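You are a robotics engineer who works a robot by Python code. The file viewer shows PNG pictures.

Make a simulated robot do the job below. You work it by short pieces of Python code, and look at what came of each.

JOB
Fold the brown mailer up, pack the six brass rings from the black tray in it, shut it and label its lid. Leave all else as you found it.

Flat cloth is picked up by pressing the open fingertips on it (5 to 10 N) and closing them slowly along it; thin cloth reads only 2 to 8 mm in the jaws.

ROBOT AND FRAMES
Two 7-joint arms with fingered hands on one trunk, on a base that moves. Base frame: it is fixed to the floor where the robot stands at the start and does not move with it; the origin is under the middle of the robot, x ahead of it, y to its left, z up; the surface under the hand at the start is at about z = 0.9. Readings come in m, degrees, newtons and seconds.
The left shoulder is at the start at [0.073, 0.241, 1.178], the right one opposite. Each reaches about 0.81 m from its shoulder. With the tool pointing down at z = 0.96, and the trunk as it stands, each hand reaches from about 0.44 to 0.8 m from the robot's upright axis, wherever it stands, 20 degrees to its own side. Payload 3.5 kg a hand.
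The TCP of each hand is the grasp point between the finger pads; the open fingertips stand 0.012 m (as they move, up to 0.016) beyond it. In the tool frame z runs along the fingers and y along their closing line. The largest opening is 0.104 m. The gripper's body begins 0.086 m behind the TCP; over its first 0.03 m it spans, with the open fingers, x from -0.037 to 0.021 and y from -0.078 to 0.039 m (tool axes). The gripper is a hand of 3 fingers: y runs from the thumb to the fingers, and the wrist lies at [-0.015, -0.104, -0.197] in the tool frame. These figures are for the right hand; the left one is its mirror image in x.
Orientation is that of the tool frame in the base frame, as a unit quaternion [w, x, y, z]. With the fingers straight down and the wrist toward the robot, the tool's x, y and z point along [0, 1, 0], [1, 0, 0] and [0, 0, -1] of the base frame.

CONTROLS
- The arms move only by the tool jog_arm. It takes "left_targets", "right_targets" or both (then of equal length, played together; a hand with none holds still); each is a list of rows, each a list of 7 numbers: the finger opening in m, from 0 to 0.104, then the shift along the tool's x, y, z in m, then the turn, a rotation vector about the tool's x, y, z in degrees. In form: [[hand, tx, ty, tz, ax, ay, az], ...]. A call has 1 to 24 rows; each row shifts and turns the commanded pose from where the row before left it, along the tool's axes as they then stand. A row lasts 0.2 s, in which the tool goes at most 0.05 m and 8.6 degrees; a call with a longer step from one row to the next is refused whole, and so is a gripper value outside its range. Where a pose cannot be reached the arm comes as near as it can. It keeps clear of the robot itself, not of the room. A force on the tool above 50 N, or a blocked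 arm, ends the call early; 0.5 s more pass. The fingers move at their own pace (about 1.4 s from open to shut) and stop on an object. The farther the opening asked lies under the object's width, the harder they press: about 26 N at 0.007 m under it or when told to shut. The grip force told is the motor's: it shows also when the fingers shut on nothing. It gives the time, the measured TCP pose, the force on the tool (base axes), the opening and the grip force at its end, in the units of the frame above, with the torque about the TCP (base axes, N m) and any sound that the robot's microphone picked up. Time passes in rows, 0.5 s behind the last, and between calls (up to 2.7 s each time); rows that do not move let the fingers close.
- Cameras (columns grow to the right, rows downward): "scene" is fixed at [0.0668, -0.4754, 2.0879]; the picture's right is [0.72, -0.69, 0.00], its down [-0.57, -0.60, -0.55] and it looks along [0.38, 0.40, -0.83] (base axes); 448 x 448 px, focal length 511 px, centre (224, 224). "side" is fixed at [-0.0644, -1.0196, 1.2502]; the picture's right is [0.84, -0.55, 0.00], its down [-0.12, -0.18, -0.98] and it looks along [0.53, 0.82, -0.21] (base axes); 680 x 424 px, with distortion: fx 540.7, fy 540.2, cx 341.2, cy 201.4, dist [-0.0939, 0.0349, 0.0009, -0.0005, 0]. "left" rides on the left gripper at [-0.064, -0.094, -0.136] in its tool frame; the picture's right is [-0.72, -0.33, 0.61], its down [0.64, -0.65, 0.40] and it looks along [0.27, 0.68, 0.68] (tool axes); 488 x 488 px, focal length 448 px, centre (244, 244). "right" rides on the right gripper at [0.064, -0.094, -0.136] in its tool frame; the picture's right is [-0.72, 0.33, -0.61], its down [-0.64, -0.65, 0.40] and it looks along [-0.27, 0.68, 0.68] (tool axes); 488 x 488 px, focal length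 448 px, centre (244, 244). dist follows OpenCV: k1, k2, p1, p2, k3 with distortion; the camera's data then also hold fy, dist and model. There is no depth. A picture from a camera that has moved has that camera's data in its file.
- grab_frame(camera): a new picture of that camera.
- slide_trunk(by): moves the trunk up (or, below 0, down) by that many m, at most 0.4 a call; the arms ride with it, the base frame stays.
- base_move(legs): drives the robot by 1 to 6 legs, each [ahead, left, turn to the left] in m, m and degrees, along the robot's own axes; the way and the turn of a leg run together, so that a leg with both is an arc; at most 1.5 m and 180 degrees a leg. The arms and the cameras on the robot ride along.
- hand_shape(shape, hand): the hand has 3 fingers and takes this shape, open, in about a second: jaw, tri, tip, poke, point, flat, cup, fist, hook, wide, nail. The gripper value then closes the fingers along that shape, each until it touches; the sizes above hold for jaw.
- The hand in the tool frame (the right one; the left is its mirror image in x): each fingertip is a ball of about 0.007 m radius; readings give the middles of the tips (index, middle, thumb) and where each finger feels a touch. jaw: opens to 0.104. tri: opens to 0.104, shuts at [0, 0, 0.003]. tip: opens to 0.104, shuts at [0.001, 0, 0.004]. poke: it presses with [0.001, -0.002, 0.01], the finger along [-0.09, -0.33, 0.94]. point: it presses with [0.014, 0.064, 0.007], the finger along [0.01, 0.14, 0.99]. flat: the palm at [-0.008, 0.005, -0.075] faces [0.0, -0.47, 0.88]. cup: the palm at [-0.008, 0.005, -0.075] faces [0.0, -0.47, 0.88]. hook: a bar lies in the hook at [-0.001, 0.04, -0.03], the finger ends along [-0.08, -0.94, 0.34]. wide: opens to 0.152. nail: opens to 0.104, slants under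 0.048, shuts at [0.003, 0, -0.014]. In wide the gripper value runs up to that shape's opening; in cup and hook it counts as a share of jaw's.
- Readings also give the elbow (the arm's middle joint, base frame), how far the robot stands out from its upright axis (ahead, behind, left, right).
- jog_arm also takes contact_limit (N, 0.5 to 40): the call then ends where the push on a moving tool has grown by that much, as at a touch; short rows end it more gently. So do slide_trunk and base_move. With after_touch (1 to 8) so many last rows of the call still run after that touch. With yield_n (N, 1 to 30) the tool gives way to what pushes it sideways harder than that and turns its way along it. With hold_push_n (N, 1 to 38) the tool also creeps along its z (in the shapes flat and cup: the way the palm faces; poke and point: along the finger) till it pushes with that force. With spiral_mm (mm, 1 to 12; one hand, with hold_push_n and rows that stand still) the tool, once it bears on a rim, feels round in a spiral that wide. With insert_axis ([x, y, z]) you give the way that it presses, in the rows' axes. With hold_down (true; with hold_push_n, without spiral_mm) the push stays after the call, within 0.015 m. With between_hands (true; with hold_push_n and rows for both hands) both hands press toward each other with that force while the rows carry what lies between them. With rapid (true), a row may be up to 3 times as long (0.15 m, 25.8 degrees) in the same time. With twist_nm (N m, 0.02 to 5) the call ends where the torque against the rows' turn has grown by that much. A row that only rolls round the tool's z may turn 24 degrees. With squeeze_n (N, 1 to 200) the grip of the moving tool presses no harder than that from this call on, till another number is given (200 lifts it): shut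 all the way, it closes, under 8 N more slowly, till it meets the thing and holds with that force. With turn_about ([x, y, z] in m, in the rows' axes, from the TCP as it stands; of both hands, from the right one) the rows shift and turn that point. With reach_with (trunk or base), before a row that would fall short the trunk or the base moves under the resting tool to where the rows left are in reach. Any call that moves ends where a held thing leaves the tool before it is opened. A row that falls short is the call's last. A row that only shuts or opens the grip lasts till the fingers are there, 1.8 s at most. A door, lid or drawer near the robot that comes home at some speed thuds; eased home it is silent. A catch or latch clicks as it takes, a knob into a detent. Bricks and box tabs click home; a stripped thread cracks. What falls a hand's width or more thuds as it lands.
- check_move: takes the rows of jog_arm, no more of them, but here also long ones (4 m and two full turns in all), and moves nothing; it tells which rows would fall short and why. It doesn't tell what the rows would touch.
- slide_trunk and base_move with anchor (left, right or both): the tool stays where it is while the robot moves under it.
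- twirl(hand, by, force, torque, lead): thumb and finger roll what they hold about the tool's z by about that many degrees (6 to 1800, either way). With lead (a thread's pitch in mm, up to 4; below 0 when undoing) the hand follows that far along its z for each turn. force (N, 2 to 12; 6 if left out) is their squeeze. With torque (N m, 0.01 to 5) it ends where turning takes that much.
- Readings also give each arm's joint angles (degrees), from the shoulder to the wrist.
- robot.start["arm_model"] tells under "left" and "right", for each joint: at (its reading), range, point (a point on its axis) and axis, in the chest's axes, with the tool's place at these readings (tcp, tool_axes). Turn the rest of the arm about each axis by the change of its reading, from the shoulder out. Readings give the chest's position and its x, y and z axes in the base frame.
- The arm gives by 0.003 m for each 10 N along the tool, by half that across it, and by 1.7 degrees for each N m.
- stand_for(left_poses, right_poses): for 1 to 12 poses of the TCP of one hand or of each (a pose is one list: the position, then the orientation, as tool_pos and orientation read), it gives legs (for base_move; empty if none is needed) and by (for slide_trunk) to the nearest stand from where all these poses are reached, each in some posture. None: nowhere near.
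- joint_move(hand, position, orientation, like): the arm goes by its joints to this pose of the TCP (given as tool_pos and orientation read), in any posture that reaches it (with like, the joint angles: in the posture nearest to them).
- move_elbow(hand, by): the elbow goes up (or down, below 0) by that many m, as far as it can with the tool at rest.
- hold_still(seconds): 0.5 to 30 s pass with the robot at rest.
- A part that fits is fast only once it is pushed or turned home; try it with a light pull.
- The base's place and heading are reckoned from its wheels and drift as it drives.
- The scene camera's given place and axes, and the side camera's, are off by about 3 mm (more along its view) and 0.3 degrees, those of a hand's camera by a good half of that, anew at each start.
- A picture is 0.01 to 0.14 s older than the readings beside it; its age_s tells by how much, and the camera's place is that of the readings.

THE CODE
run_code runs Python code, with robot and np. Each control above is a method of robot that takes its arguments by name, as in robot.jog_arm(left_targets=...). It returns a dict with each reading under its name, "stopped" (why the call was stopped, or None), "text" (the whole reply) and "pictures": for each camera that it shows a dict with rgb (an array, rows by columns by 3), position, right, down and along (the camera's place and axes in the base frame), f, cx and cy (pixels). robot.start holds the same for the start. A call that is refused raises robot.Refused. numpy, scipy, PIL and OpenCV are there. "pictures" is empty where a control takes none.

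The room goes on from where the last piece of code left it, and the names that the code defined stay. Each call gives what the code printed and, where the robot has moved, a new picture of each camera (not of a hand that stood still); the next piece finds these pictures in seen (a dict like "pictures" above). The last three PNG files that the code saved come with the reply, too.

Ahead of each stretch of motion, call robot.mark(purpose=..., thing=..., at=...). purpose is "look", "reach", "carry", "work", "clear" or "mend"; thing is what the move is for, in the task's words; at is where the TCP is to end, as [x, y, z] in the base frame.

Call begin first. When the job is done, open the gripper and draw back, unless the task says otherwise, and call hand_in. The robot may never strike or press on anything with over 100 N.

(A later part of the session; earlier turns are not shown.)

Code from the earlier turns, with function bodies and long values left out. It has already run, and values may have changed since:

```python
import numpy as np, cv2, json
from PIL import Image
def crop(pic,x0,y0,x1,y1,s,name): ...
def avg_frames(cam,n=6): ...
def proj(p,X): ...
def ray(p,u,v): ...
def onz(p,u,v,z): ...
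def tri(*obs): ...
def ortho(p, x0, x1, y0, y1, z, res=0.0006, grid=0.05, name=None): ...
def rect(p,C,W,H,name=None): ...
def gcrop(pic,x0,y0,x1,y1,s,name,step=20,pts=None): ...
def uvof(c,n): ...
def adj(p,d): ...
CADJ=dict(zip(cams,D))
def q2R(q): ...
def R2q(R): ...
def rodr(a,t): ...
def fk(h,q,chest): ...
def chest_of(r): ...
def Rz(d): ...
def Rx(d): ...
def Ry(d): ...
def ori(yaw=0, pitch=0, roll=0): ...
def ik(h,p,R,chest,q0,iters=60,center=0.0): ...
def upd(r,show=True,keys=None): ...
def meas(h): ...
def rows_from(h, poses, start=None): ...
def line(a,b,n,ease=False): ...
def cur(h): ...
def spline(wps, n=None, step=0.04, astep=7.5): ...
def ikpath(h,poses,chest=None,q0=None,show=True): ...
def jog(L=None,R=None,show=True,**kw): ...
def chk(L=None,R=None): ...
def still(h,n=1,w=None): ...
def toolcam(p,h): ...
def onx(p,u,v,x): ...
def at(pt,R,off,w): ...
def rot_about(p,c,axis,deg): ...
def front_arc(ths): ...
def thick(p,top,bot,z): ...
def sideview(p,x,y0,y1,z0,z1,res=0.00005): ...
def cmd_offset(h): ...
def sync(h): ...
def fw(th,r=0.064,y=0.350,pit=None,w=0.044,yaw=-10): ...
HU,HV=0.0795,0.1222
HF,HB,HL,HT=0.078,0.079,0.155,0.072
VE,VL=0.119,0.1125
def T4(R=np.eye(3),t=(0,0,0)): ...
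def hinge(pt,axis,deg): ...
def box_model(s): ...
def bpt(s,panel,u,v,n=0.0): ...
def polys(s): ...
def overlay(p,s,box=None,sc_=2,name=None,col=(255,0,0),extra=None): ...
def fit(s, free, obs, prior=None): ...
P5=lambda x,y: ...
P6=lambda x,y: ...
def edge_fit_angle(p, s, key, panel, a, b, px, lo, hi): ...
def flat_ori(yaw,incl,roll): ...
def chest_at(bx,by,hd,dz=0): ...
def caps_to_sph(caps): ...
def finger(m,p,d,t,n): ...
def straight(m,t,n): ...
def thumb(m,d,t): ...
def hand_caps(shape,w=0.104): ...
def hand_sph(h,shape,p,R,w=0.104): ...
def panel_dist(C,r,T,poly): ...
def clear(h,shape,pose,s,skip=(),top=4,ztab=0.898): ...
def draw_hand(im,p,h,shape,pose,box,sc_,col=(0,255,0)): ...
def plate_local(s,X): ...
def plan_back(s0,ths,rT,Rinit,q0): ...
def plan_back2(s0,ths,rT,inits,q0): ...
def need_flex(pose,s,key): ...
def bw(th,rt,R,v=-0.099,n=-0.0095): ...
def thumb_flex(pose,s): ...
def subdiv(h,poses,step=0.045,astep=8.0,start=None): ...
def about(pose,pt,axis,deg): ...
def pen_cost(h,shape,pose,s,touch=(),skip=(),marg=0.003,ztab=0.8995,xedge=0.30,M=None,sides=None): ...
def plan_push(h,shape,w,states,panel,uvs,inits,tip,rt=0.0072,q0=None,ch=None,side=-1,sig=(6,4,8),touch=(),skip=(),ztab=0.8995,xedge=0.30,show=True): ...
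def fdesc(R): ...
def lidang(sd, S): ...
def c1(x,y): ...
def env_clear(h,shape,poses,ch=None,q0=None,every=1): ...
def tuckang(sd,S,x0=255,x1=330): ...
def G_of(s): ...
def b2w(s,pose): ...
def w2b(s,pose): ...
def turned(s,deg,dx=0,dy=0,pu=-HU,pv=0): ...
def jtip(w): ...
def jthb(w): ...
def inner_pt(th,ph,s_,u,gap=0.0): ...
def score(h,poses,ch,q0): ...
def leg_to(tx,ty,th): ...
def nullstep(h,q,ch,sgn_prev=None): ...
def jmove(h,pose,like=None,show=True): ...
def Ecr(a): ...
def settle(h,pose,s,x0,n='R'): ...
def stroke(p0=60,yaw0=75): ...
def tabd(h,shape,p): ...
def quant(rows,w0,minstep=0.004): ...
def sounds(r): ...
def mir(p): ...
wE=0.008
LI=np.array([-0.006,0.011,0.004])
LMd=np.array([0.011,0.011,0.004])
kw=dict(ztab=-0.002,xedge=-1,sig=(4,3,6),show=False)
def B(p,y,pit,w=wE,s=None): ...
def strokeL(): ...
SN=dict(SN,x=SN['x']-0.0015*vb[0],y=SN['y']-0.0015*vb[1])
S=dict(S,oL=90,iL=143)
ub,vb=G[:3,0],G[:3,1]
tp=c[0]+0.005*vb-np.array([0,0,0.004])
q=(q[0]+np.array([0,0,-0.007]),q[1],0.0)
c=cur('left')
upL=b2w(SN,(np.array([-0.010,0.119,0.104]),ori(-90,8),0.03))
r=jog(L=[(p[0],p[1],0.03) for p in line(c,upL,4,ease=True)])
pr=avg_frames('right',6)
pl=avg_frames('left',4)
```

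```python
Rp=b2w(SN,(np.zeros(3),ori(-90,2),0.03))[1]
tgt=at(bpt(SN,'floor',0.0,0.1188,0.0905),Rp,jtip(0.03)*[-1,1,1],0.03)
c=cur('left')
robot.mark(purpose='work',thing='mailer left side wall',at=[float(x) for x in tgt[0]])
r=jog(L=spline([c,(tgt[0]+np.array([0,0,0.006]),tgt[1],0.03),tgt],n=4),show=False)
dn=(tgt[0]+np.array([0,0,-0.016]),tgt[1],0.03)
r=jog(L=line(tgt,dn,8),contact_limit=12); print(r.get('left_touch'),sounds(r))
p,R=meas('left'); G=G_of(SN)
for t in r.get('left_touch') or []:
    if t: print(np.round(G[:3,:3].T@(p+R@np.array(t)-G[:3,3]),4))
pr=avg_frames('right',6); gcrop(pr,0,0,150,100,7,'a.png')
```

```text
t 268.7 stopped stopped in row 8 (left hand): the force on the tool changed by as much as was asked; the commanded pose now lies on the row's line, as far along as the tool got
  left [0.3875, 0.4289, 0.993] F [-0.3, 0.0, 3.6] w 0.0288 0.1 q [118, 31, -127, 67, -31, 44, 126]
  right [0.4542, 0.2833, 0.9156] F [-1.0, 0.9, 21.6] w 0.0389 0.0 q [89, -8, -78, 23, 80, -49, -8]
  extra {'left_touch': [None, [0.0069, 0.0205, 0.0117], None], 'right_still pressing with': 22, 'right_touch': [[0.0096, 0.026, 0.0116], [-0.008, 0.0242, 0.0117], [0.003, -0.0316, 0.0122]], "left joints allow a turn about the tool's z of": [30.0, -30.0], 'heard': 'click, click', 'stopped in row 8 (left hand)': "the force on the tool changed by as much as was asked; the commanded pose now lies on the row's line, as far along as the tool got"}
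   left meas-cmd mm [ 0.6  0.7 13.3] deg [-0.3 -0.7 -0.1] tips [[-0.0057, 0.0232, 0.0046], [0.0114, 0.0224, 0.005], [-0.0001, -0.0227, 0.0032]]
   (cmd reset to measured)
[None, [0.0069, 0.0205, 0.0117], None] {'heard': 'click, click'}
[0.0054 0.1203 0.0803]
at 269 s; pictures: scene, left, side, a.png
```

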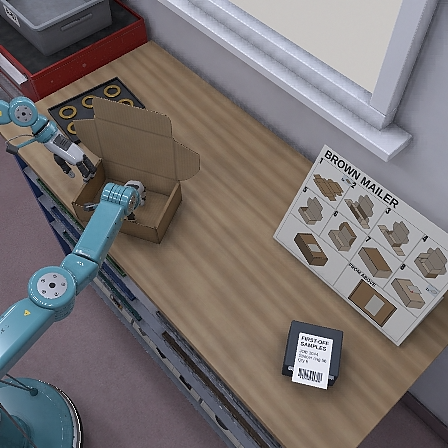

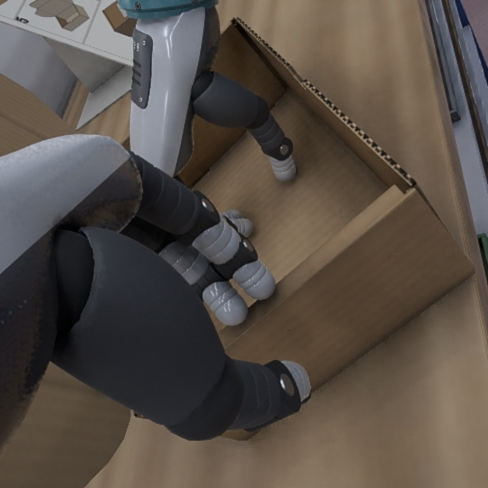

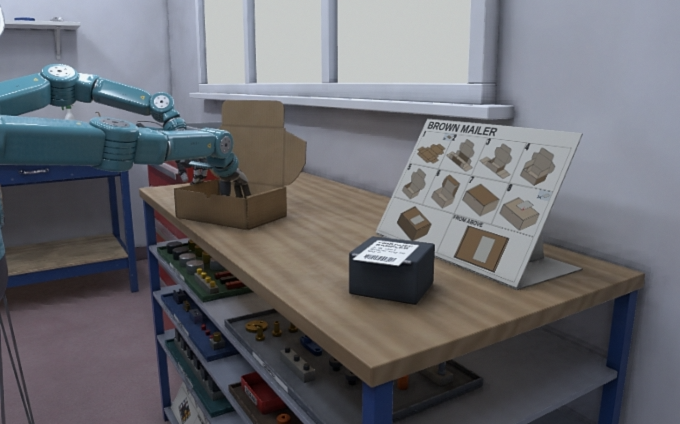

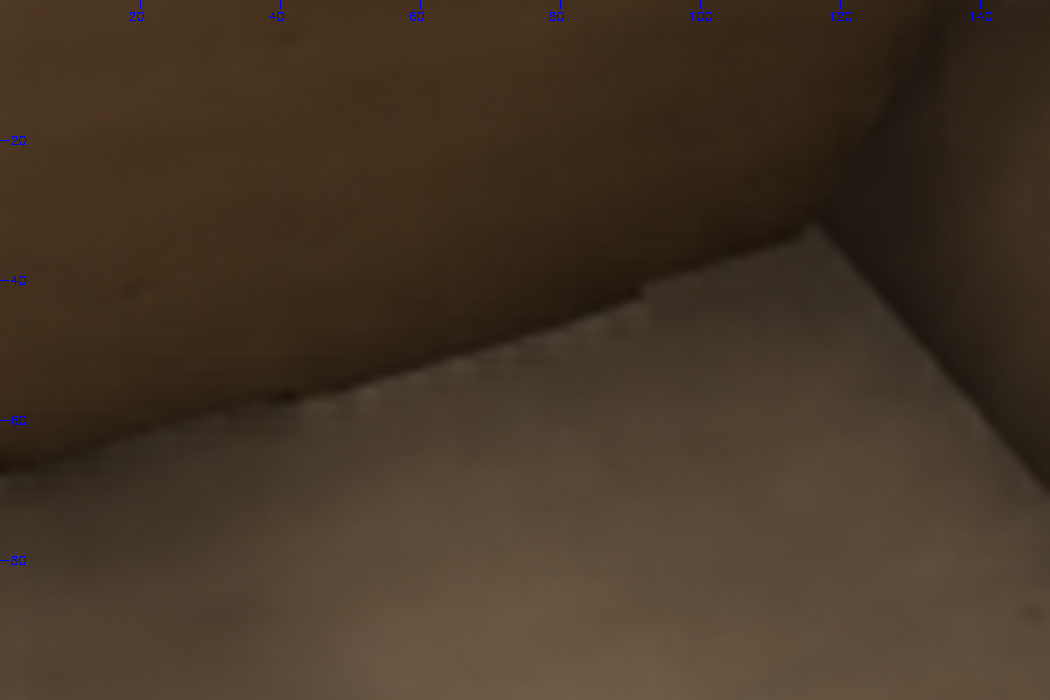

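```python
HT=0.069
SN=dict(SN,oL=90,iL=180,eFL=90,eBL=90,F=89,B=86); G=G_of(SN); ub,vb=G[:3,0],G[:3,1]
SN=dict(SN,x=SN['x']+0.0015*vb[0],y=SN['y']+0.0015*vb[1])
sc=adj(avg_frames('scene',4),CADJ['scene']); overlay(sc,dict(SN,z=0.9),(40,80,220,260),5,'a.png')
sync('left')
S0=dict(SN,x=0,y=0,z=0,yaw=0); hL=HU+HB
sq=[(86,0,0,0.012),(86,0,0,0),(90,2,22,0),(90.5,5,45,0),(90.5,4,72,0),(89,1,100,0),(86,-4,118,0),(85,-7,134,0)]
ini=[ori(-y,p) for y,p in [(82,32),(82,32),(82,32),(80,33),(76,34),(70,35),(64,36),(58,37)]]
kw2=dict(kw,sig=(2,2,6))
DFL=plan_push('left','jaw',wE,[dict(S0,B=b,L=l,dL=a) for b,l,a,g in sq],'dL',[(hL+0.052,VL+0.046,g) for b,l,a,g in sq],ini,LI,**kw2)
CR,rR,_=hand_sph('right','jaw',*meas('right'),0.04)
for (b,l,a,g),p in zip(sq,DFL):
    C,r_,_=hand_sph('left','jaw',*b2w(SN,p)); s=dict(SN,B=b,L=l,dL=a)
    print(a,np.round(p[0],3),clear('left','jaw',p,dict(S0,B=b,L=l,dL=a),top=3,ztab=-1),round((np.linalg.norm(C[:,None]-CR[None],axis=-1)-r_[:,None]-rR[None]).min()*1e3),round(panel_dist(CR,rR,*box_model(s)['dL'])[0].min()*1e3))
WD=[b2w(SN,p) for p in DFL]; c=cur('left')
link=spline([c,B((0.002,0.150,0.108),-88,8,0.024),B((0.04,0.195,0.122),-85,22,0.016),B((0.09,0.214,0.128),-83,30),B((0.118,0.198,0.129),-82,32),WD[0]],step=0.028,astep=7); link=quant(link,0.03)
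for p in link: print(np.round(w2b(SN,p)[0],3),round(p[2],3),clear('left','jaw',p,SN,top=2,ztab=0))
PD=spline(WD,step=0.016,astep=6); print(len(link),len(PD)); cc=chk(L=link+PD); o=ikpath('left',link[-3:]+PD[::3])
```

```text
0 [0.113 0.171 0.125] [(1, 'dL', 'i1'), (39, 'L', 'i2'), (59, 'oL', 'i3')] 173 122
0 [0.102 0.17  0.126] [(0, 'dL', 'i1'), (35, 'L', 'i2'), (56, 'oL', 'i3')] 168 122
22 [0.073 0.171 0.127] [(0, 'dL', 'i2'), (35, 'L', 'i2'), (54, 'oL', 'i3')] 158 119
45 [0.052 0.164 0.124] [(0, 'dL', 'i2'), (31, 'L', 'm2'), (48, 'oL', 'i3')] 146 119
72 [0.037 0.148 0.123] [(0, 'dL', 'i2'), (25, 'L', 'm2'), (38, 'oL', 'th3')] 129 119
100 [0.036 0.126 0.126] [(-1, 'dL', 'i2'), (22, 'L', 'm2'), (29, 'oL', 'th3')] 108 101
118 [0.048 0.112 0.132] [(0, 'dL', 'm2'), (22, 'L', 'm3'), (34, 'iL', 'th3')] 98 90
134 [0.056 0.1   0.133] [(-1, 'dL', 'm3'), (18, 'L', 'm3'), (36, 'iL', 'th3')] 91 83
[0.002 0.151 0.109] 0.024 [(22, 'oL', 'i3'), (22, 'sL', 'i3')]
[0.015 0.169 0.116] 0.024 [(38, 'oL', 'i3'), (38, 'sL', 'i3')]
[0.033 0.189 0.121] 0.017 [(34, 'dL', 'm2'), (58, 'oL', 'i3')]
[0.053 0.204 0.124] 0.017 [(15, 'dL', 'm2'), (67, 'L', 'm2')]
[0.078 0.215 0.127] 0.01 [(10, 'dL', 'm2'), (78, 'L', 'i2')]
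[0.1   0.209 0.128] 0.01 [(4, 'dL', 'i2'), (71, 'L', 'i2')]
[0.119 0.197 0.129] 0.01 [(12, 'dL', 'i1'), (64, 'L', 'i2')]
[0.113 0.171 0.125] 0.01 [(1, 'dL', 'i1'), (38, 'L', 'i2')]
8 10
every row is in reach
[0.448 0.536 1.03 ] err 0.000 m 43 [ 96  43 -93  45 -22  55 101] [0.08 0.69 1.17]
[0.47  0.533 1.031] err 0.000 m 28 [ 93  35 -85  30 -26  61  99] [0.1  0.65 1.16]
[0.477 0.508 1.027] err 0.000 m 28 [ 92  32 -82  30 -29  59 100] [0.1  0.64 1.15]
[0.47  0.504 1.028] err 0.000 m 13 [ 93  25 -79  15 -32  70 102] [0.12 0.61 1.16]
[0.43  0.481 1.027] err 0.000 m 59 [ 89  48 -82  66 -36  40 113] [0.06 0.71 1.15]
[0.425 0.436 1.027] err 0.000 m 51 [ 95  51 -96  84 -34  13 120] [0.05 0.72 1.16]
[0.457 0.419 1.035] err 0.000 m 31 [ 109   43 -116   89    2  -15  101] [0.07 0.69 1.21]
at 269 s; pictures: scene, side, a.png
```

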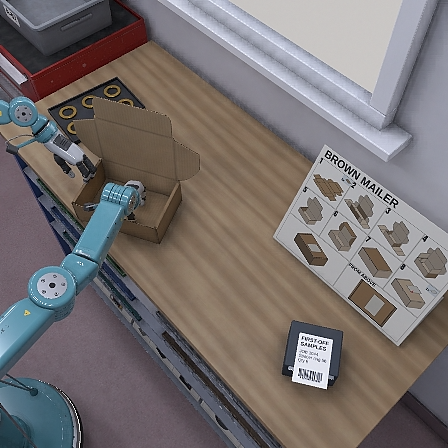

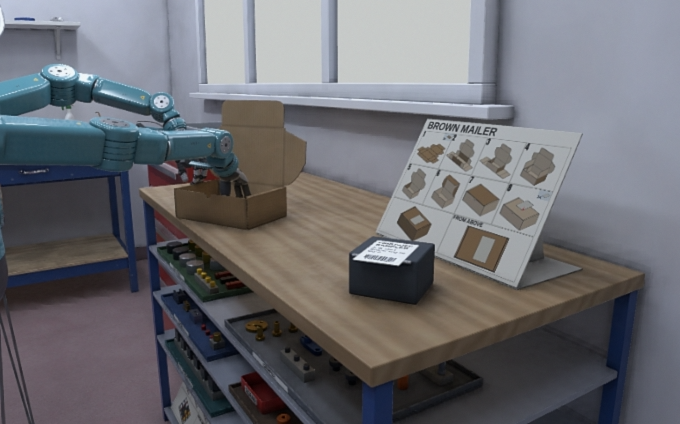

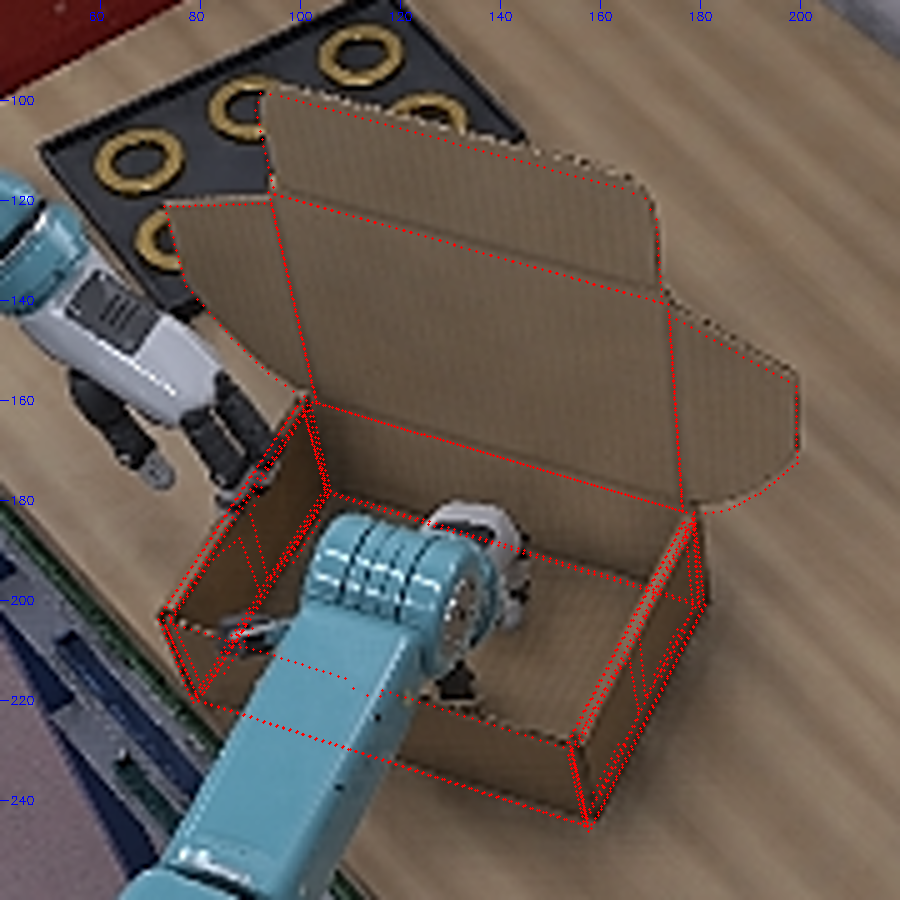

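```python
link=spline([c,B((0.002,0.152,0.108),-88,8,0.024),B((0.04,0.199,0.122),-85,22,0.016),B((0.09,0.222,0.127),-83,30),B((0.123,0.203,0.127),-82,32),(WD[0][0]+0.004*ub,WD[0][1],wE)],step=0.028,astep=7); link=quant(link,0.03)
link=[(p[0],p[1],wE if p[2]<0.013 else p[2]) for p in link]
PD=spline([link[-1]]+WD[1:],step=0.016,astep=6)
robot.mark(purpose='reach',thing='mailer left dust flap',at=[float(x) for x in link[-1][0]])
r=jog(L=link,show=False); print(r['stopped'],np.round((meas('left')[0]-link[-1][0])*1e3,1))
if not r['stopped']:
    robot.mark(purpose='work',thing='mailer left dust flap',at=[float(x) for x in WD[-1][0]])
    r=jog(L=PD+[PD[-1]]*2); print(r.get('left_touch'),sounds(r))
sc=adj(avg_frames('scene',3),CADJ['scene']); sd=adj(avg_frames('side',3),CADJ['side'])
S=dict(SN,B=85,L=-7,dL=134)
overlay(sc,dict(S,z=0.9),(40,70,220,250),5,'a.png'); overlay(avg_frames('left',2),S,None,2,'b.png'); overlay(sd,dict(S,z=0.9),(160,80,330,240),5,'c.png')
```

```text
None [-0.1 -2.3  1.3]
t 273.5 stopped None
  left [0.456, 0.4198, 1.0343] F [-3.3, 2.1, -0.4] w 0.0073 0.1 q [114, 41, -123, 90, -7, -16, 114]
  right [0.4557, 0.2834, 0.9138] F [0.2, -0.9, 22.0] w 0.0385 1.0 q [89, -8, -79, 23, 80, -49, -8]
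  extra {'left_mean force': [-2.45, 3.4, -0.33], 'left_touch': [None, [0.0115, 0.0312, 0.0002], None], 'right_mean force': [1.15, -1.28, 21.84], 'right_still pressing with': 22, 'right_touch': [[0.0101, 0.0274, 0.011], [-0.0076, 0.0248, 0.013], [0.0028, -0.0296, 0.0119]], "left joints allow a turn about the tool's z of": [90.0, -170.0]}
   left meas-cmd mm [-1.1  0.6 -0.9] deg [0.1 0.6 0.1] tips [[-0.0058, 0.0114, 0.0041], [0.0109, 0.0103, 0.0044], [0.0, -0.0116, 0.0032]]
[None, [0.0115, 0.0312, 0.0002], None] {}
at 274 s; pictures: scene, left, side, a.png, b.png, c.png
```

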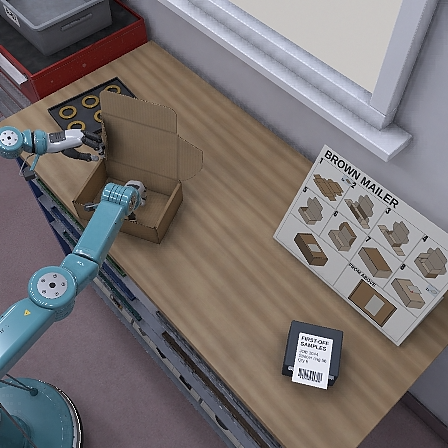

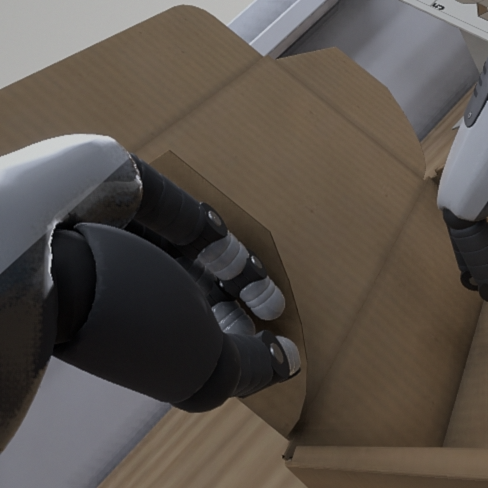

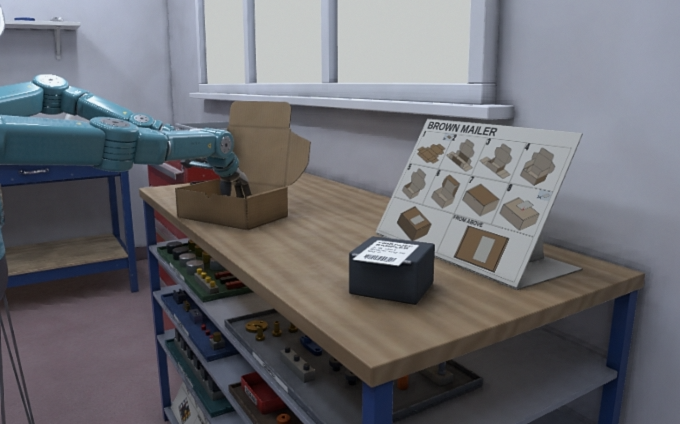

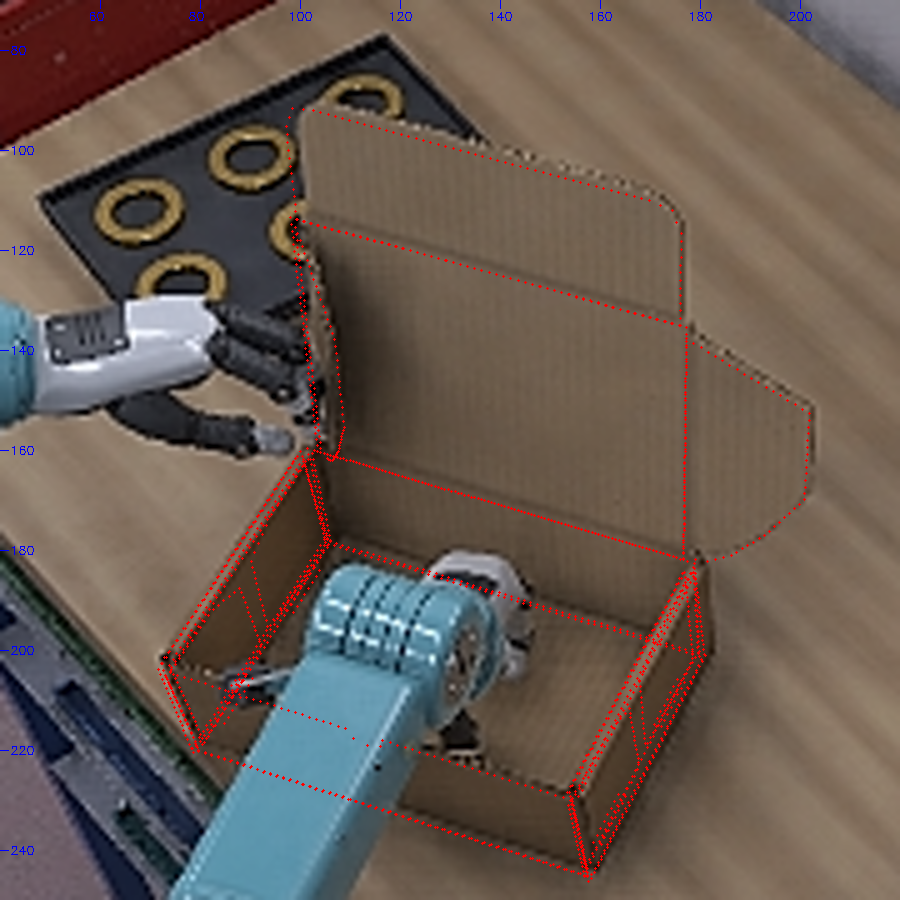

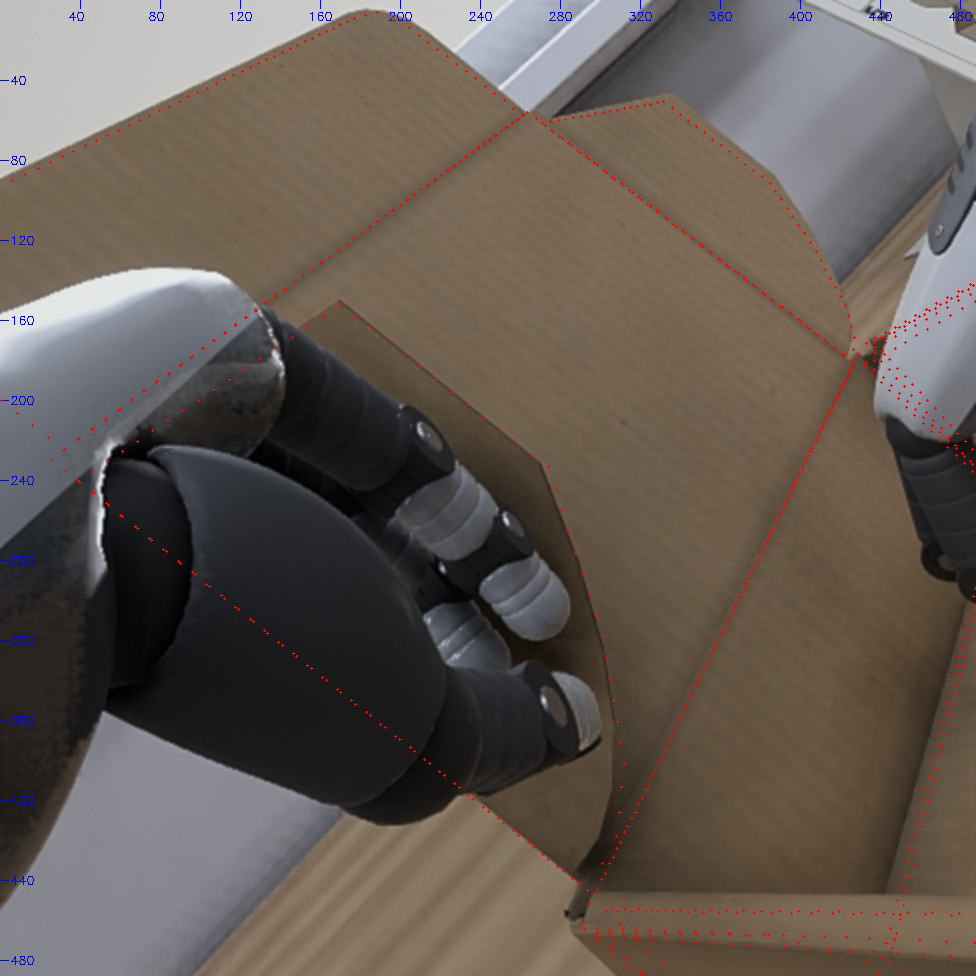

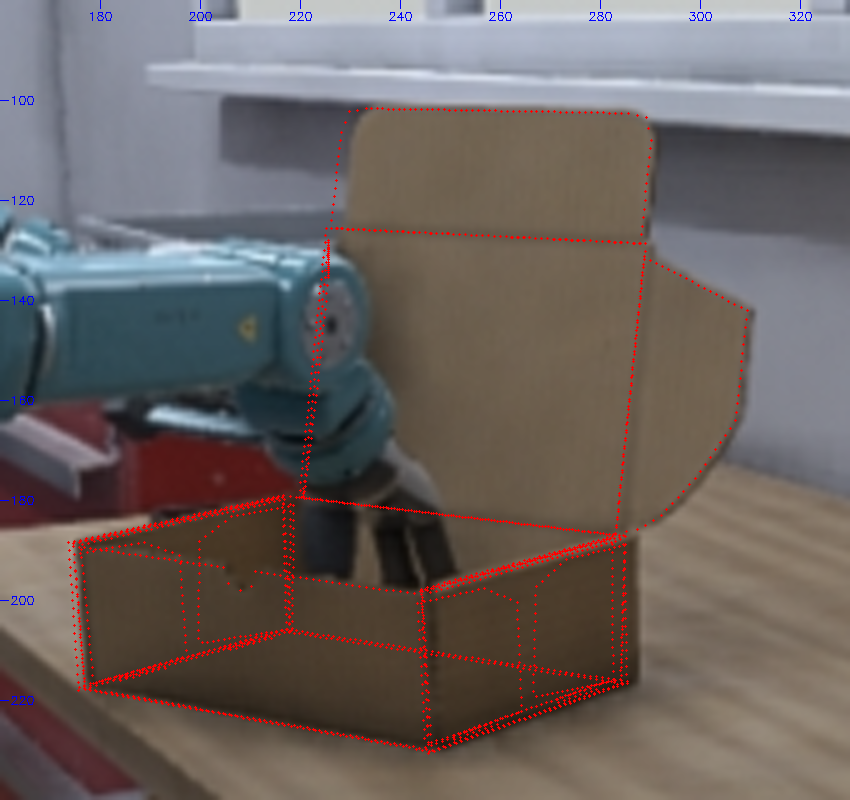

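```python
RINGS=np.array([(0.545,0.744),(0.524,0.667),(0.627,0.733),(0.617,0.650),(0.710,0.723),(0.700,0.640)])
def tuck_thumb(L,T,rho,v,gap=0.0,Bw=88): return bpt(dict(S0,B=Bw,L=L,T=T),'T',hL+HL+rho,v,-0.0025-0.0085-gap)
def steer(yaw,v,h='right'):
    out=[]
    for L,T,pit,w in [(0,0,5,0.04),(30,3,5,0.04),(60,6,6,0.04),(88,10,8,0.05),(84,50,20,0.05),(76,80,32,0.045),(64,105,40,0.041)]:
        out.append(at(tuck_thumb(L,T,0.045,v),ori(yaw,pit),jthb(w),w))
    return out
DFR=[mir(p) for p in DFL]
for bxy,byaw in (((0.52,0.28),-15),((0.54,0.30),-15),((0.50,0.30),-15)):
    s=dict(SN,x=bxy[0],y=bxy[1],yaw=byaw)
    for bx,by,hd in ((0.0,0.40,0),(0.0,0.44,-8),(0.02,0.42,-8)):
        ch=chest_at(bx,by,hd)
        a=min(score('left',[(np.array([x,y,0.905]),ori(-20,0),0)],ch,[90,10,-90,90,60,-70,50])[0] for x,y in RINGS[[1,4,5]])
        b=min(score('left',[b2w(s,(np.array([0,v,0.01]),ori(-5,0),0))],ch,[90,10,-90,90,60,-70,50])[0] for v in(-0.07,0.07))
        c_=score('right',[b2w(s,p) for p in DFR[::2]],ch,[60,50,-45,80,100,-60,-60])[0]
        d1=score('right',[b2w(s,p) for p in steer(15,-0.04)],ch,[110,20,-90,70,60,-80,60])[0]
        d2=score('left',[b2w(s,p) for p in steer(-15,0.04)],ch,[110,20,-90,70,60,-80,60])[0]
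        print(bxy,(bx,by,hd),'rings %.0f place %.0f flapR %.0f steerR %.0f steerL %.0f'%(a,b,c_,d1,d2))
```

```text
(0.52, 0.28) (0.0, 0.4, 0) rings 32 place 8 flapR 32 steerR -62 steerL -16
(0.52, 0.28) (0.0, 0.44, -8) rings 23 place 11 flapR 24 steerR -27 steerL 9
(0.52, 0.28) (0.02, 0.42, -8) rings 19 place 16 flapR 29 steerR -49 steerL 9
(0.54, 0.3) (0.0, 0.4, 0) rings 32 place 12 flapR 33 steerR -14 steerL -22
(0.54, 0.3) (0.0, 0.44, -8) rings 23 place 15 flapR 25 steerR 3 steerL 5
(0.54, 0.3) (0.02, 0.42, -8) rings 19 place 20 flapR 30 steerR 1 steerL 9
(0.5, 0.3) (0.0, 0.4, 0) rings 32 place 13 flapR 26 steerR -68 steerL 10
(0.5, 0.3) (0.0, 0.44, -8) rings 23 place 16 flapR 29 steerR -49 steerL 9
(0.5, 0.3) (0.02, 0.42, -8) rings 19 place 20 flapR 31 steerR -63 steerL 3
at 274 s; pictures: none, as the robot has not moved
```

```python
s=dict(SN,x=0.53,y=0.30,yaw=-15)
for bx,by,hd in ((0.01,0.43,-5),(-0.08,0.40,-12)):
    ch=chest_at(bx,by,hd)
    for yw in (15,30,45):
        d1,Q=score('right',[b2w(s,p) for p in steer(yw,-0.05)],ch,[110,20,-90,70,60,-80,30])
        d2,Q2=score('left',[b2w(s,p) for p in steer(-yw,0.05)],ch,[110,20,-90,70,60,-80,30])
        print((bx,by,hd),yw,'R %.0f'%d1,np.round(Q[0]).astype(int),np.round(Q[3]).astype(int),np.round(Q[-1]).astype(int),'L %.0f'%d2,np.round(Q2[0]).astype(int),np.round(Q2[-1]).astype(int))
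```

```text
(0.01, 0.43, -5) 15 R -43 [116  28 -80  75  72 -80  43] [107  41 -97 140  48 -88  97] [ 75  44 -85 143  -7 -99  84] L 12 [116  -9 -74  34  75 -72  20] [ 78  26 -85 132  -2 -81  78]
(0.01, 0.43, -5) 30 R -52 [113  29 -75  73  78 -76  25] [ 99  47 -89 140  47 -79  77] [ 69  57 -77 143  -2 -71  78] L 12 [115 -11 -69  25  82 -70  -2] [ 71  34 -76 131   6 -58  66]
(0.01, 0.43, -5) 45 R -18 [110  28 -70  68  86 -75   6] [ 92  51 -81 138  53 -68  57] [ 63  65 -68 143   8 -44  68] L -10 [114 -12 -62  21  87 -73 -21] [ 67  38 -69 125  27 -37  43]
(-0.08, 0.4, -12) 15 R -1110 [116 -13 -75  10  73 -66  12] [ 169  -22  -62    3   84  -86 -171] [ 169  -22  -56    3   90 -114 -171] L -1138 [116  -7 -71  10  77 -67   0] [ 169  -22  -59    3   87 -114 -171]
(-0.08, 0.4, -12) 30 R -1137 [115 -11 -71  10  81 -66  -6] [ 169  -22  -59    3   90  -81 -171] [ 169  -22  -38    3  110 -114 -171] L -1162 [115  -5 -68  10  84 -68 -18] [ 169  -22  -50    3   98  -72 -171]
(-0.08, 0.4, -12) 45 R -1142 [115 -12 -66   4  88 -69 -26] [ 168  -22  -82    3   69  -99 -162] [ 169  -22  -51    3   99 -114 -171] L -46 [112  -1 -65  18  90 -73 -29] [ 66  49 -62 115  48 -26  24]
at 274 s; pictures: none, as the robot has not moved
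```

```python
sync('right'); cr=cur('right'); print(np.round(cr[0]-meas('right')[0],4))
restR=(np.array([0.19,-0.13,1.09]),ori(55,22),0.012)
PR=spline([cr,(meas('right')[0]+np.array([0,0,0.02]),cr[1],0.04),(meas('right')[0]+np.array([-0.012,-0.012,0.115]),cr[1],0.04),(np.array([0.36,0.14,1.07]),ori(44,8),0.03),restR],n=17); PR=quant(PR,0.04)
cl=cur('left'); pin=B((-0.0815,0.03,0.045),-15,0,0.028)
PL=spline([cl,B((0.036,0.128,0.128),-60,36),B((0.0,0.15,0.128),-56,30),B((-0.06,0.11,0.125),-36,14,0.02),B((-0.0815,0.04,0.104),-17,2,0.028),pin],n=17); PL=quant(PL,wE)
S=dict(SN,L=-3,dL=90)
for p,q in zip(PL,PR):
    C,r_,_=hand_sph('left','jaw',*p); C2,r2,_=hand_sph('right','jaw',*q)
    print(clear('left','jaw',p,S,top=1,ztab=0),clear('right','jaw',q,S,top=1,ztab=0),round((np.linalg.norm(C[:,None]-C2[None],axis=-1)-r_[:,None]-r2[None]).min()*1e3),round(p[2],3))
print(np.round(np.abs(np.array(rows_from('right',PR))[:,1:]).max(0),3),np.round(np.abs(np.array(rows_from('left',PL))[:,1:]).max(0),3))
cc=chk(L=PL,R=PR)
```

```text
[-0.0004 -0.0021 -0.0126]
[(-9, 'dL', 'i1')] [(20, 'F', 'th1')] 101 0.008
[(-1, 'dL', 'i2')] [(31, 'F', 'th2')] 111 0.008
[(18, 'dL', 'i2')] [(40, 'F', 'th3')] 127 0.008
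[(27, 'dL', 'i2')] [(49, 'F', 'th3')] 135 0.008
[(31, 'dL', 'm2')] [(55, 'F', 'th3')] 144 0.008
[(33, 'dL', 'm2')] [(68, 'F', 'th3')] 158 0.013
[(36, 'oL', 'th3')] [(77, 'F', 'm3')] 177 0.013
[(31, 'oL', 'th3')] [(92, 'oR', 'm3')] 195 0.017
[(30, 'iL', 'th3')] [(111, 'oR', 'm3')] 210 0.017
[(30, 'iL', 'th3')] [(138, 'oR', 'm3')] 213 0.017
[(29, 'F', 'th3')] [(167, 'oR', 'm3')] 204 0.023
[(28, 'F', 'th3')] [(199, 'oR', 'm3')] 198 0.023
[(25, 'F', 'th3')] [(232, 'oR', 'm3')] 199 0.023
[(24, 'F', 'th3')] [(266, 'oR', 'm3')] 210 0.027
[(16, 'F', 'i3')] [(300, 'oR', 'm2')] 234 0.027
[(9, 'F', 'i3')] [(335, 'oR', 'm2')] 265 0.027
[(9, 'F', 'i3')] [(370, 'oR', 'm2')] 301 0.027
[0.013 0.04  0.041 1.698 0.32  1.722] [0.017 0.021 0.029 3.286 2.634 3.64 ]
every row is in reach
at 274 s; pictures: scene, side
```

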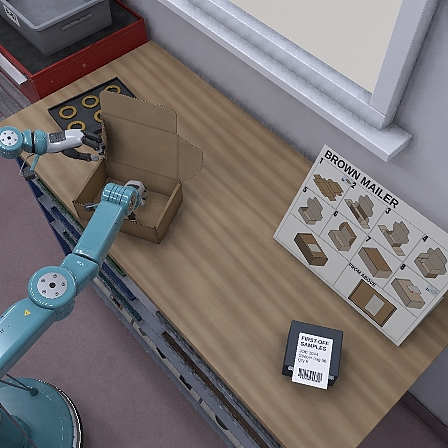

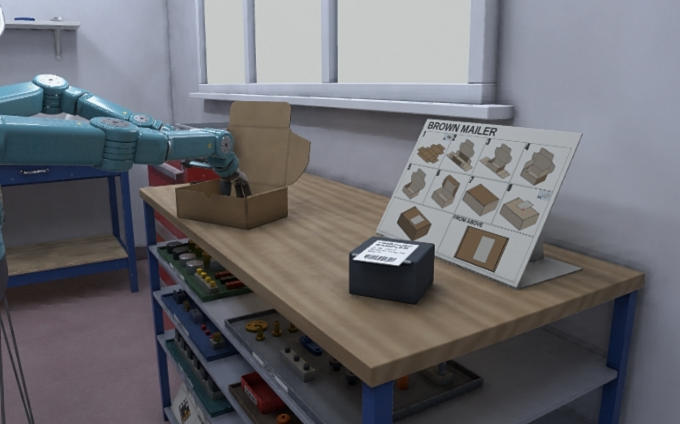

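```python
robot.mark(purpose='clear',thing='mailer left dust flap',at=[float(x) for x in PL[3][0]])
r=jog(L=PL[:4])
sc=adj(avg_frames('scene',4),CADJ['scene']); sd=adj(avg_frames('side',3),CADJ['side'])
S=dict(SN,B=85.5,L=-4,dL=90)
overlay(sc,dict(S,z=0.9),(50,80,170,200),8,'a.png'); overlay(avg_frames('left',2),S,None,2,'b.png')
```

```text
t 274.8 stopped None
  left [0.3789, 0.4353, 1.0308] F [-0.1, -0.5, -0.1] w 0.0082 0.0 q [132, 44, -140, 108, 9, -19, 108]
  right [0.4558, 0.2834, 0.9138] F [-0.5, -1.5, 23.5] w 0.0386 0.4 q [89, -8, -79, 23, 80, -49, -8]
  extra {'right_still pressing with': 22, 'right_touch': [[0.0101, 0.027, 0.0114], [-0.0081, 0.0252, 0.0126], [0.003, -0.0286, 0.0116]], "left joints allow a turn about the tool's z of": [360.0, -150.0]}
   left meas-cmd mm [ 1.4 -2.1  0.8] deg [ 0.5  0.5 -0.2] tips [[-0.0058, 0.0114, 0.0041], [0.0112, 0.0121, 0.0037], [0.0, -0.0116, 0.0032]]
at 275 s; pictures: scene, left, side, a.png, b.png
```

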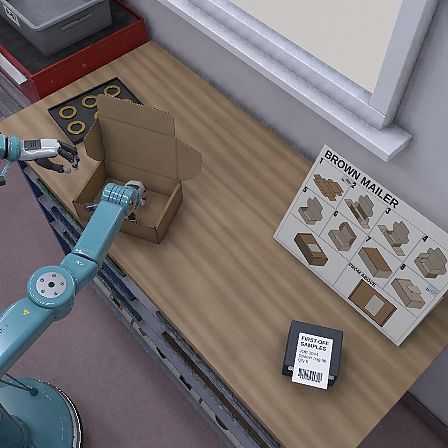

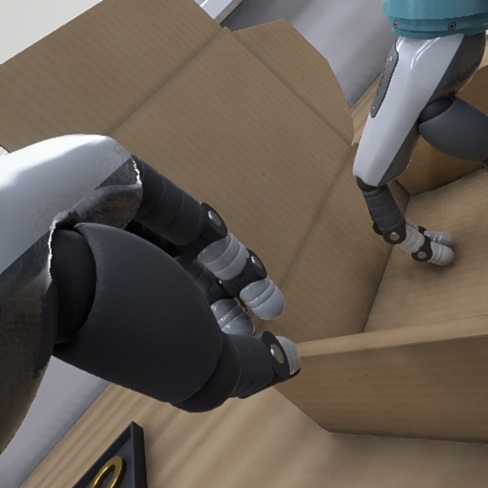

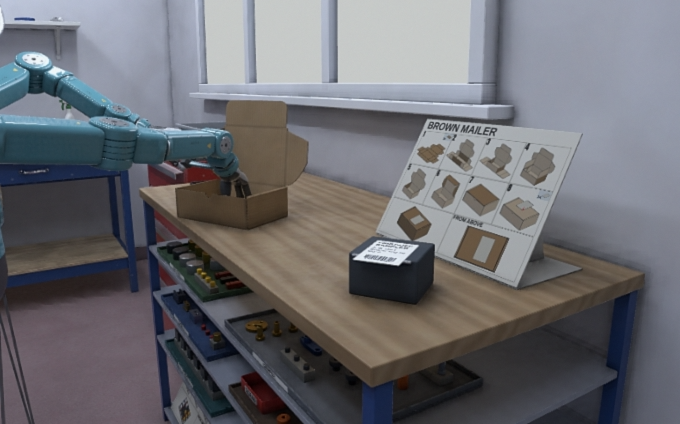

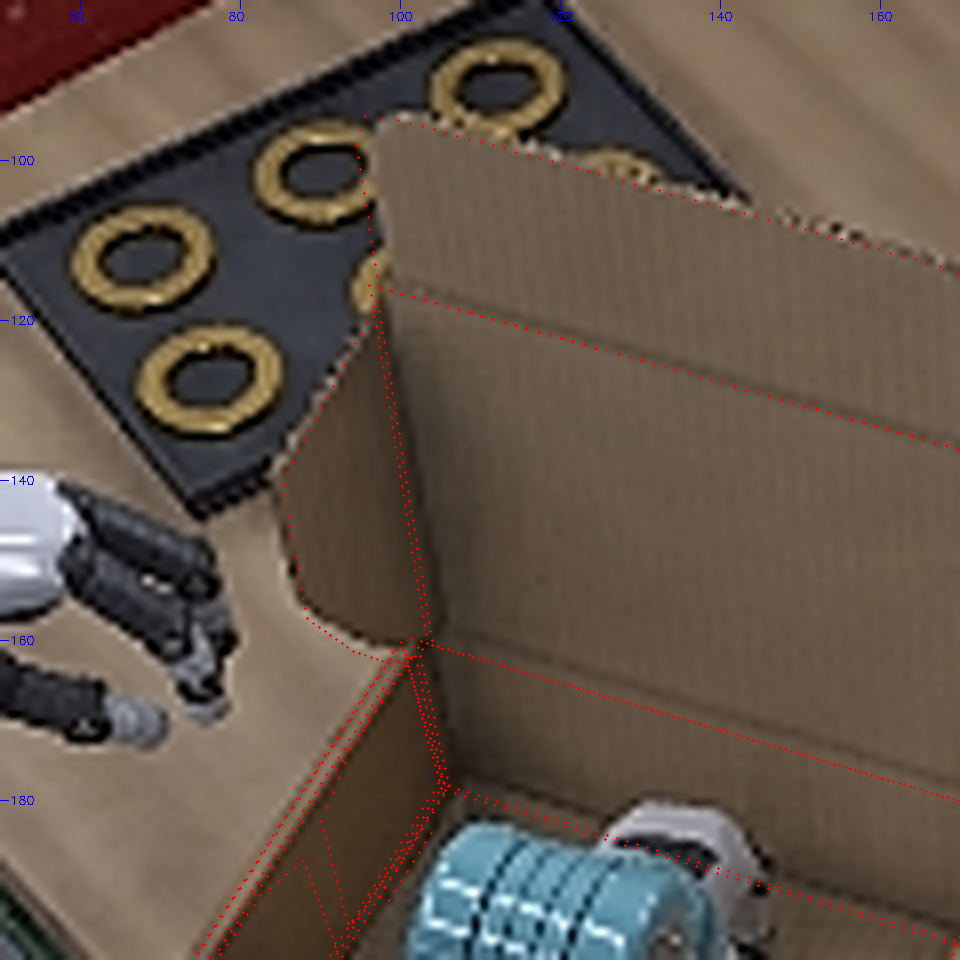

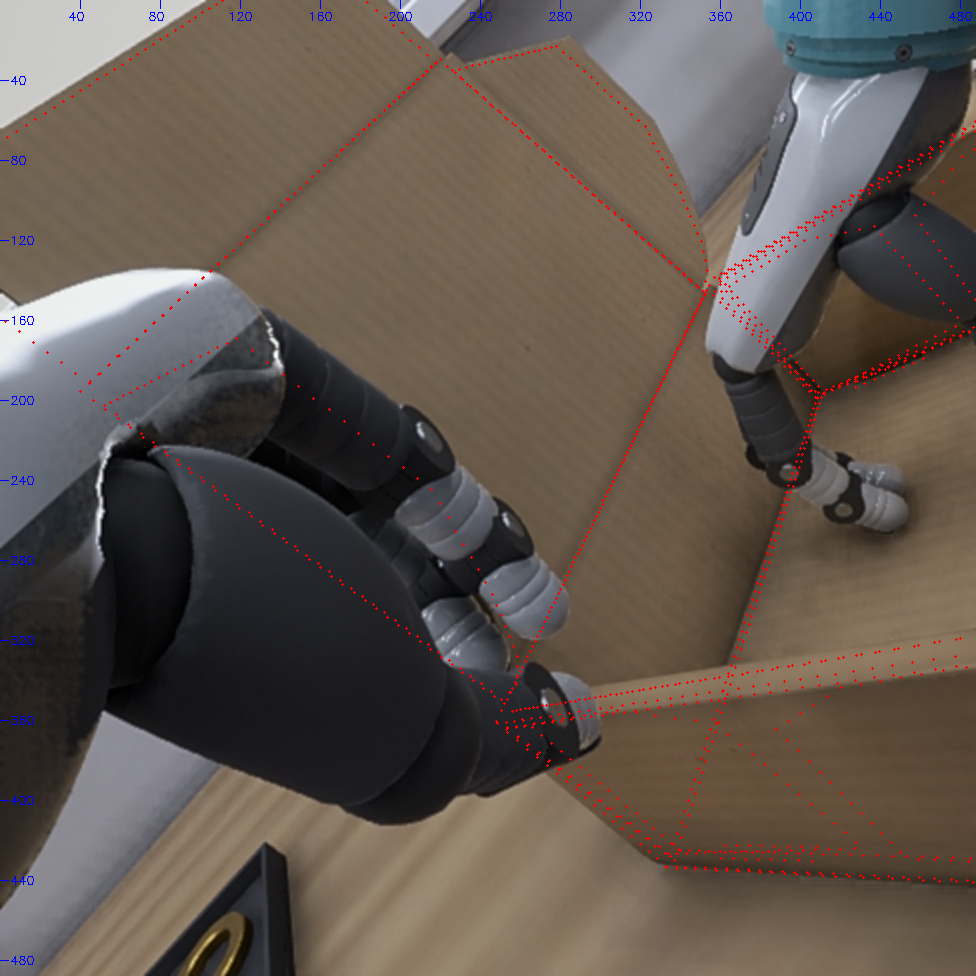

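```python
G=G_of(SN); SN=dict(SN,x=SN['x']-0.0015*vb[0]+0.001*ub[0],y=SN['y']-0.0015*vb[1]+0.001*ub[1])
sq=[(85.5,-4,86,0.004),(85.5,-5,110,0),(85,-7,130,0),(85,-10,145,0)]
ini=[ori(-y,p) for y,p in [(62,35),(60,36),(56,37),(52,38)]]
D2=plan_push('left','jaw',wE,[dict(S0,B=b,L=l,dL=a) for b,l,a,g in sq],'dL',[(hL+0.050,VL+0.046,g) for b,l,a,g in sq],ini,LMd,**kw2)
for (b,l,a,g),p in zip(sq,D2): print(a,np.round(p[0],3),clear('left','jaw',p,dict(S0,B=b,L=l,dL=a),top=3,ztab=-1))
W2=[b2w(SN,p) for p in D2]; P=spline([cur('left')]+W2,step=0.018,astep=6); print(len(P))
cc=chk(L=P)
robot.mark(purpose='work',thing='mailer left dust flap',at=[float(x) for x in W2[-1][0]])
r=jog(L=P+[P[-1]]*2); print(r.get('left_touch'))
pl1=avg_frames('left',2); sc1=adj(avg_frames('scene',2),CADJ['scene'])
back=spline([W2[-1],W2[1],B((0.012,0.14,0.128),-56,31)],step=0.022,astep=6)
robot.mark(purpose='clear',thing='mailer left dust flap',at=[float(x) for x in back[-1][0]])
r=jog(L=back)
sc=adj(avg_frames('scene',4),CADJ['scene'])
a=overlay(sc1,dict(SN,z=0.9,B=85,L=-10,dL=145),(70,80,150,180),8); b=overlay(sc,dict(SN,z=0.9,B=85.5,L=-5,dL=97),(70,80,150,180),8); Image.fromarray(np.hstack([a,b])).save('a.png')
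```

```text
86 [0.034 0.137 0.13 ] [(-1, 'dL', 'i2'), (36, 'oL', 'th3'), (36, 'sL', 'th3')]
110 [0.033 0.111 0.131] [(-1, 'dL', 'i2'), (32, 'iL', 'th3'), (32, 'oL', 'th3')]
130 [0.042 0.093 0.131] [(0, 'dL', 'm3'), (32, 'L', 'm3'), (36, 'iL', 'th3')]
145 [0.052 0.082 0.131] [(0, 'dL', 'm3'), (25, 'L', 'm3'), (41, 'iL', 'th3')]
7
every row is in reach
t 277.0 stopped None
  left [0.4598, 0.4006, 1.0345] F [-3.5, 3.8, -0.1] w 0.0082 0.0 q [111, 39, -119, 90, 1, -20, 106]
  right [0.4557, 0.2833, 0.9138] F [1.7, -1.4, 21.1] w 0.0386 0.6 q [89, -8, -79, 23, 80, -49, -8]
  extra {'left_mean force': [-3.47, 3.11, 0.56], 'left_touch': [None, [0.0129, 0.0288, -0.0015], None], 'right_mean force': [1.23, -1.83, 22.18], 'right_still pressing with': 22, 'right_touch': [[0.0107, 0.0267, 0.0127], [-0.0077, 0.0253, 0.0112], [0.0025, -0.029, 0.0117]], "left joints allow a turn about the tool's z of": [90.0, -160.0]}
   left meas-cmd mm [-2.7  1.1  1.8] deg [0.3 0.5 0. ] tips [[-0.0058, 0.0114, 0.0041], [0.0113, 0.0091, 0.0028], [0.0, -0.0116, 0.0032]]
[None, [0.0129, 0.0288, -0.0015], None]
t 278.3 stopped None
  left [0.4011, 0.4326, 1.0332] F [-0.1, 0.9, -0.8] w 0.0076 0.0 q [125, 46, -133, 102, 6, -15, 106]
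  right [0.4557, 0.2834, 0.9138] F [0.9, -2.4, 23.2] w 0.0386 0.6 q [89, -8, -79, 23, 80, -49, -8]
  extra {'right_still pressing with': 22, 'right_touch': [[0.0096, 0.0271, 0.0123], [-0.0075, 0.0253, 0.0123], [0.0029, -0.0295, 0.0118]], "left joints allow a turn about the tool's z of": [330.0, -160.0]}
   left meas-cmd mm [-0.1 -1.6  3.2] deg [ 0.1  0.5 -0.1] tips [[-0.0058, 0.0114, 0.0041], [0.0114, 0.0117, 0.0034], [0.0, -0.0116, 0.0032]]
at 278 s; pictures: scene, left, side, a.png
```

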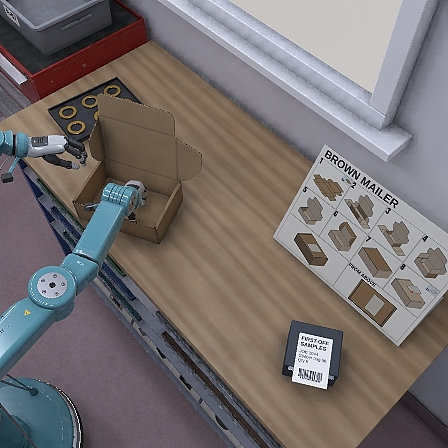

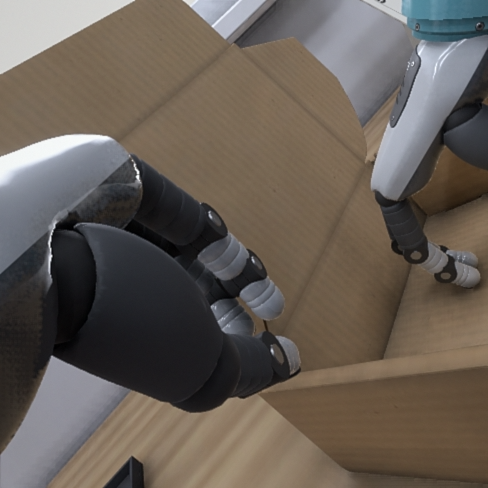

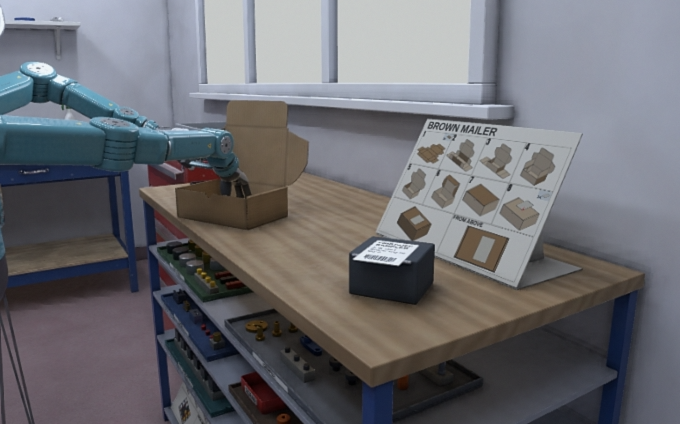

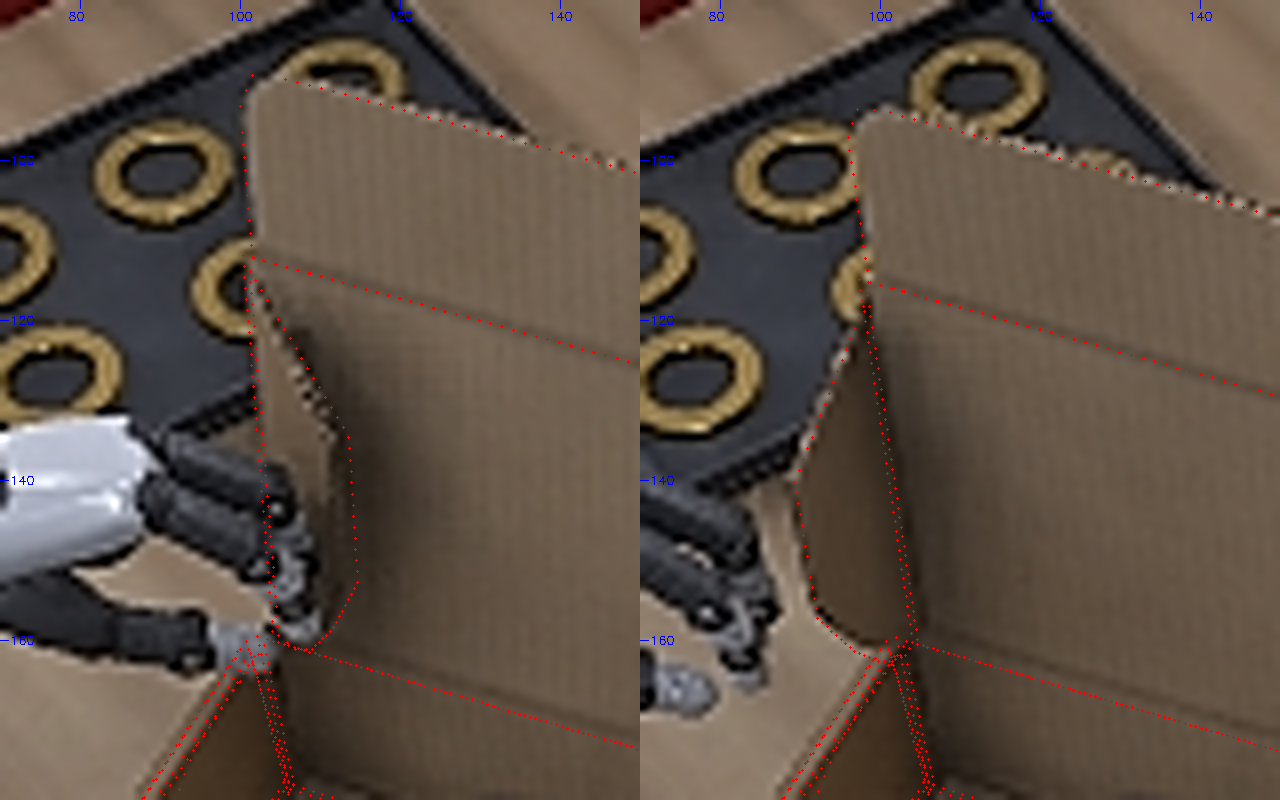

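```python
import inspect
ps=adj(avg_frames('scene'),CADJ['scene']); pd=adj(avg_frames('side'),CADJ['side'])
SN['dL']=97; SN['L']=-5; SN['B']=85.5
overlay(ps,SN,(40,40,300,300),4,'a.png'); overlay(pd,SN,(80,100,440,360),3,'b.png')
```

```text
at 278 s; pictures: a.png, b.png
```

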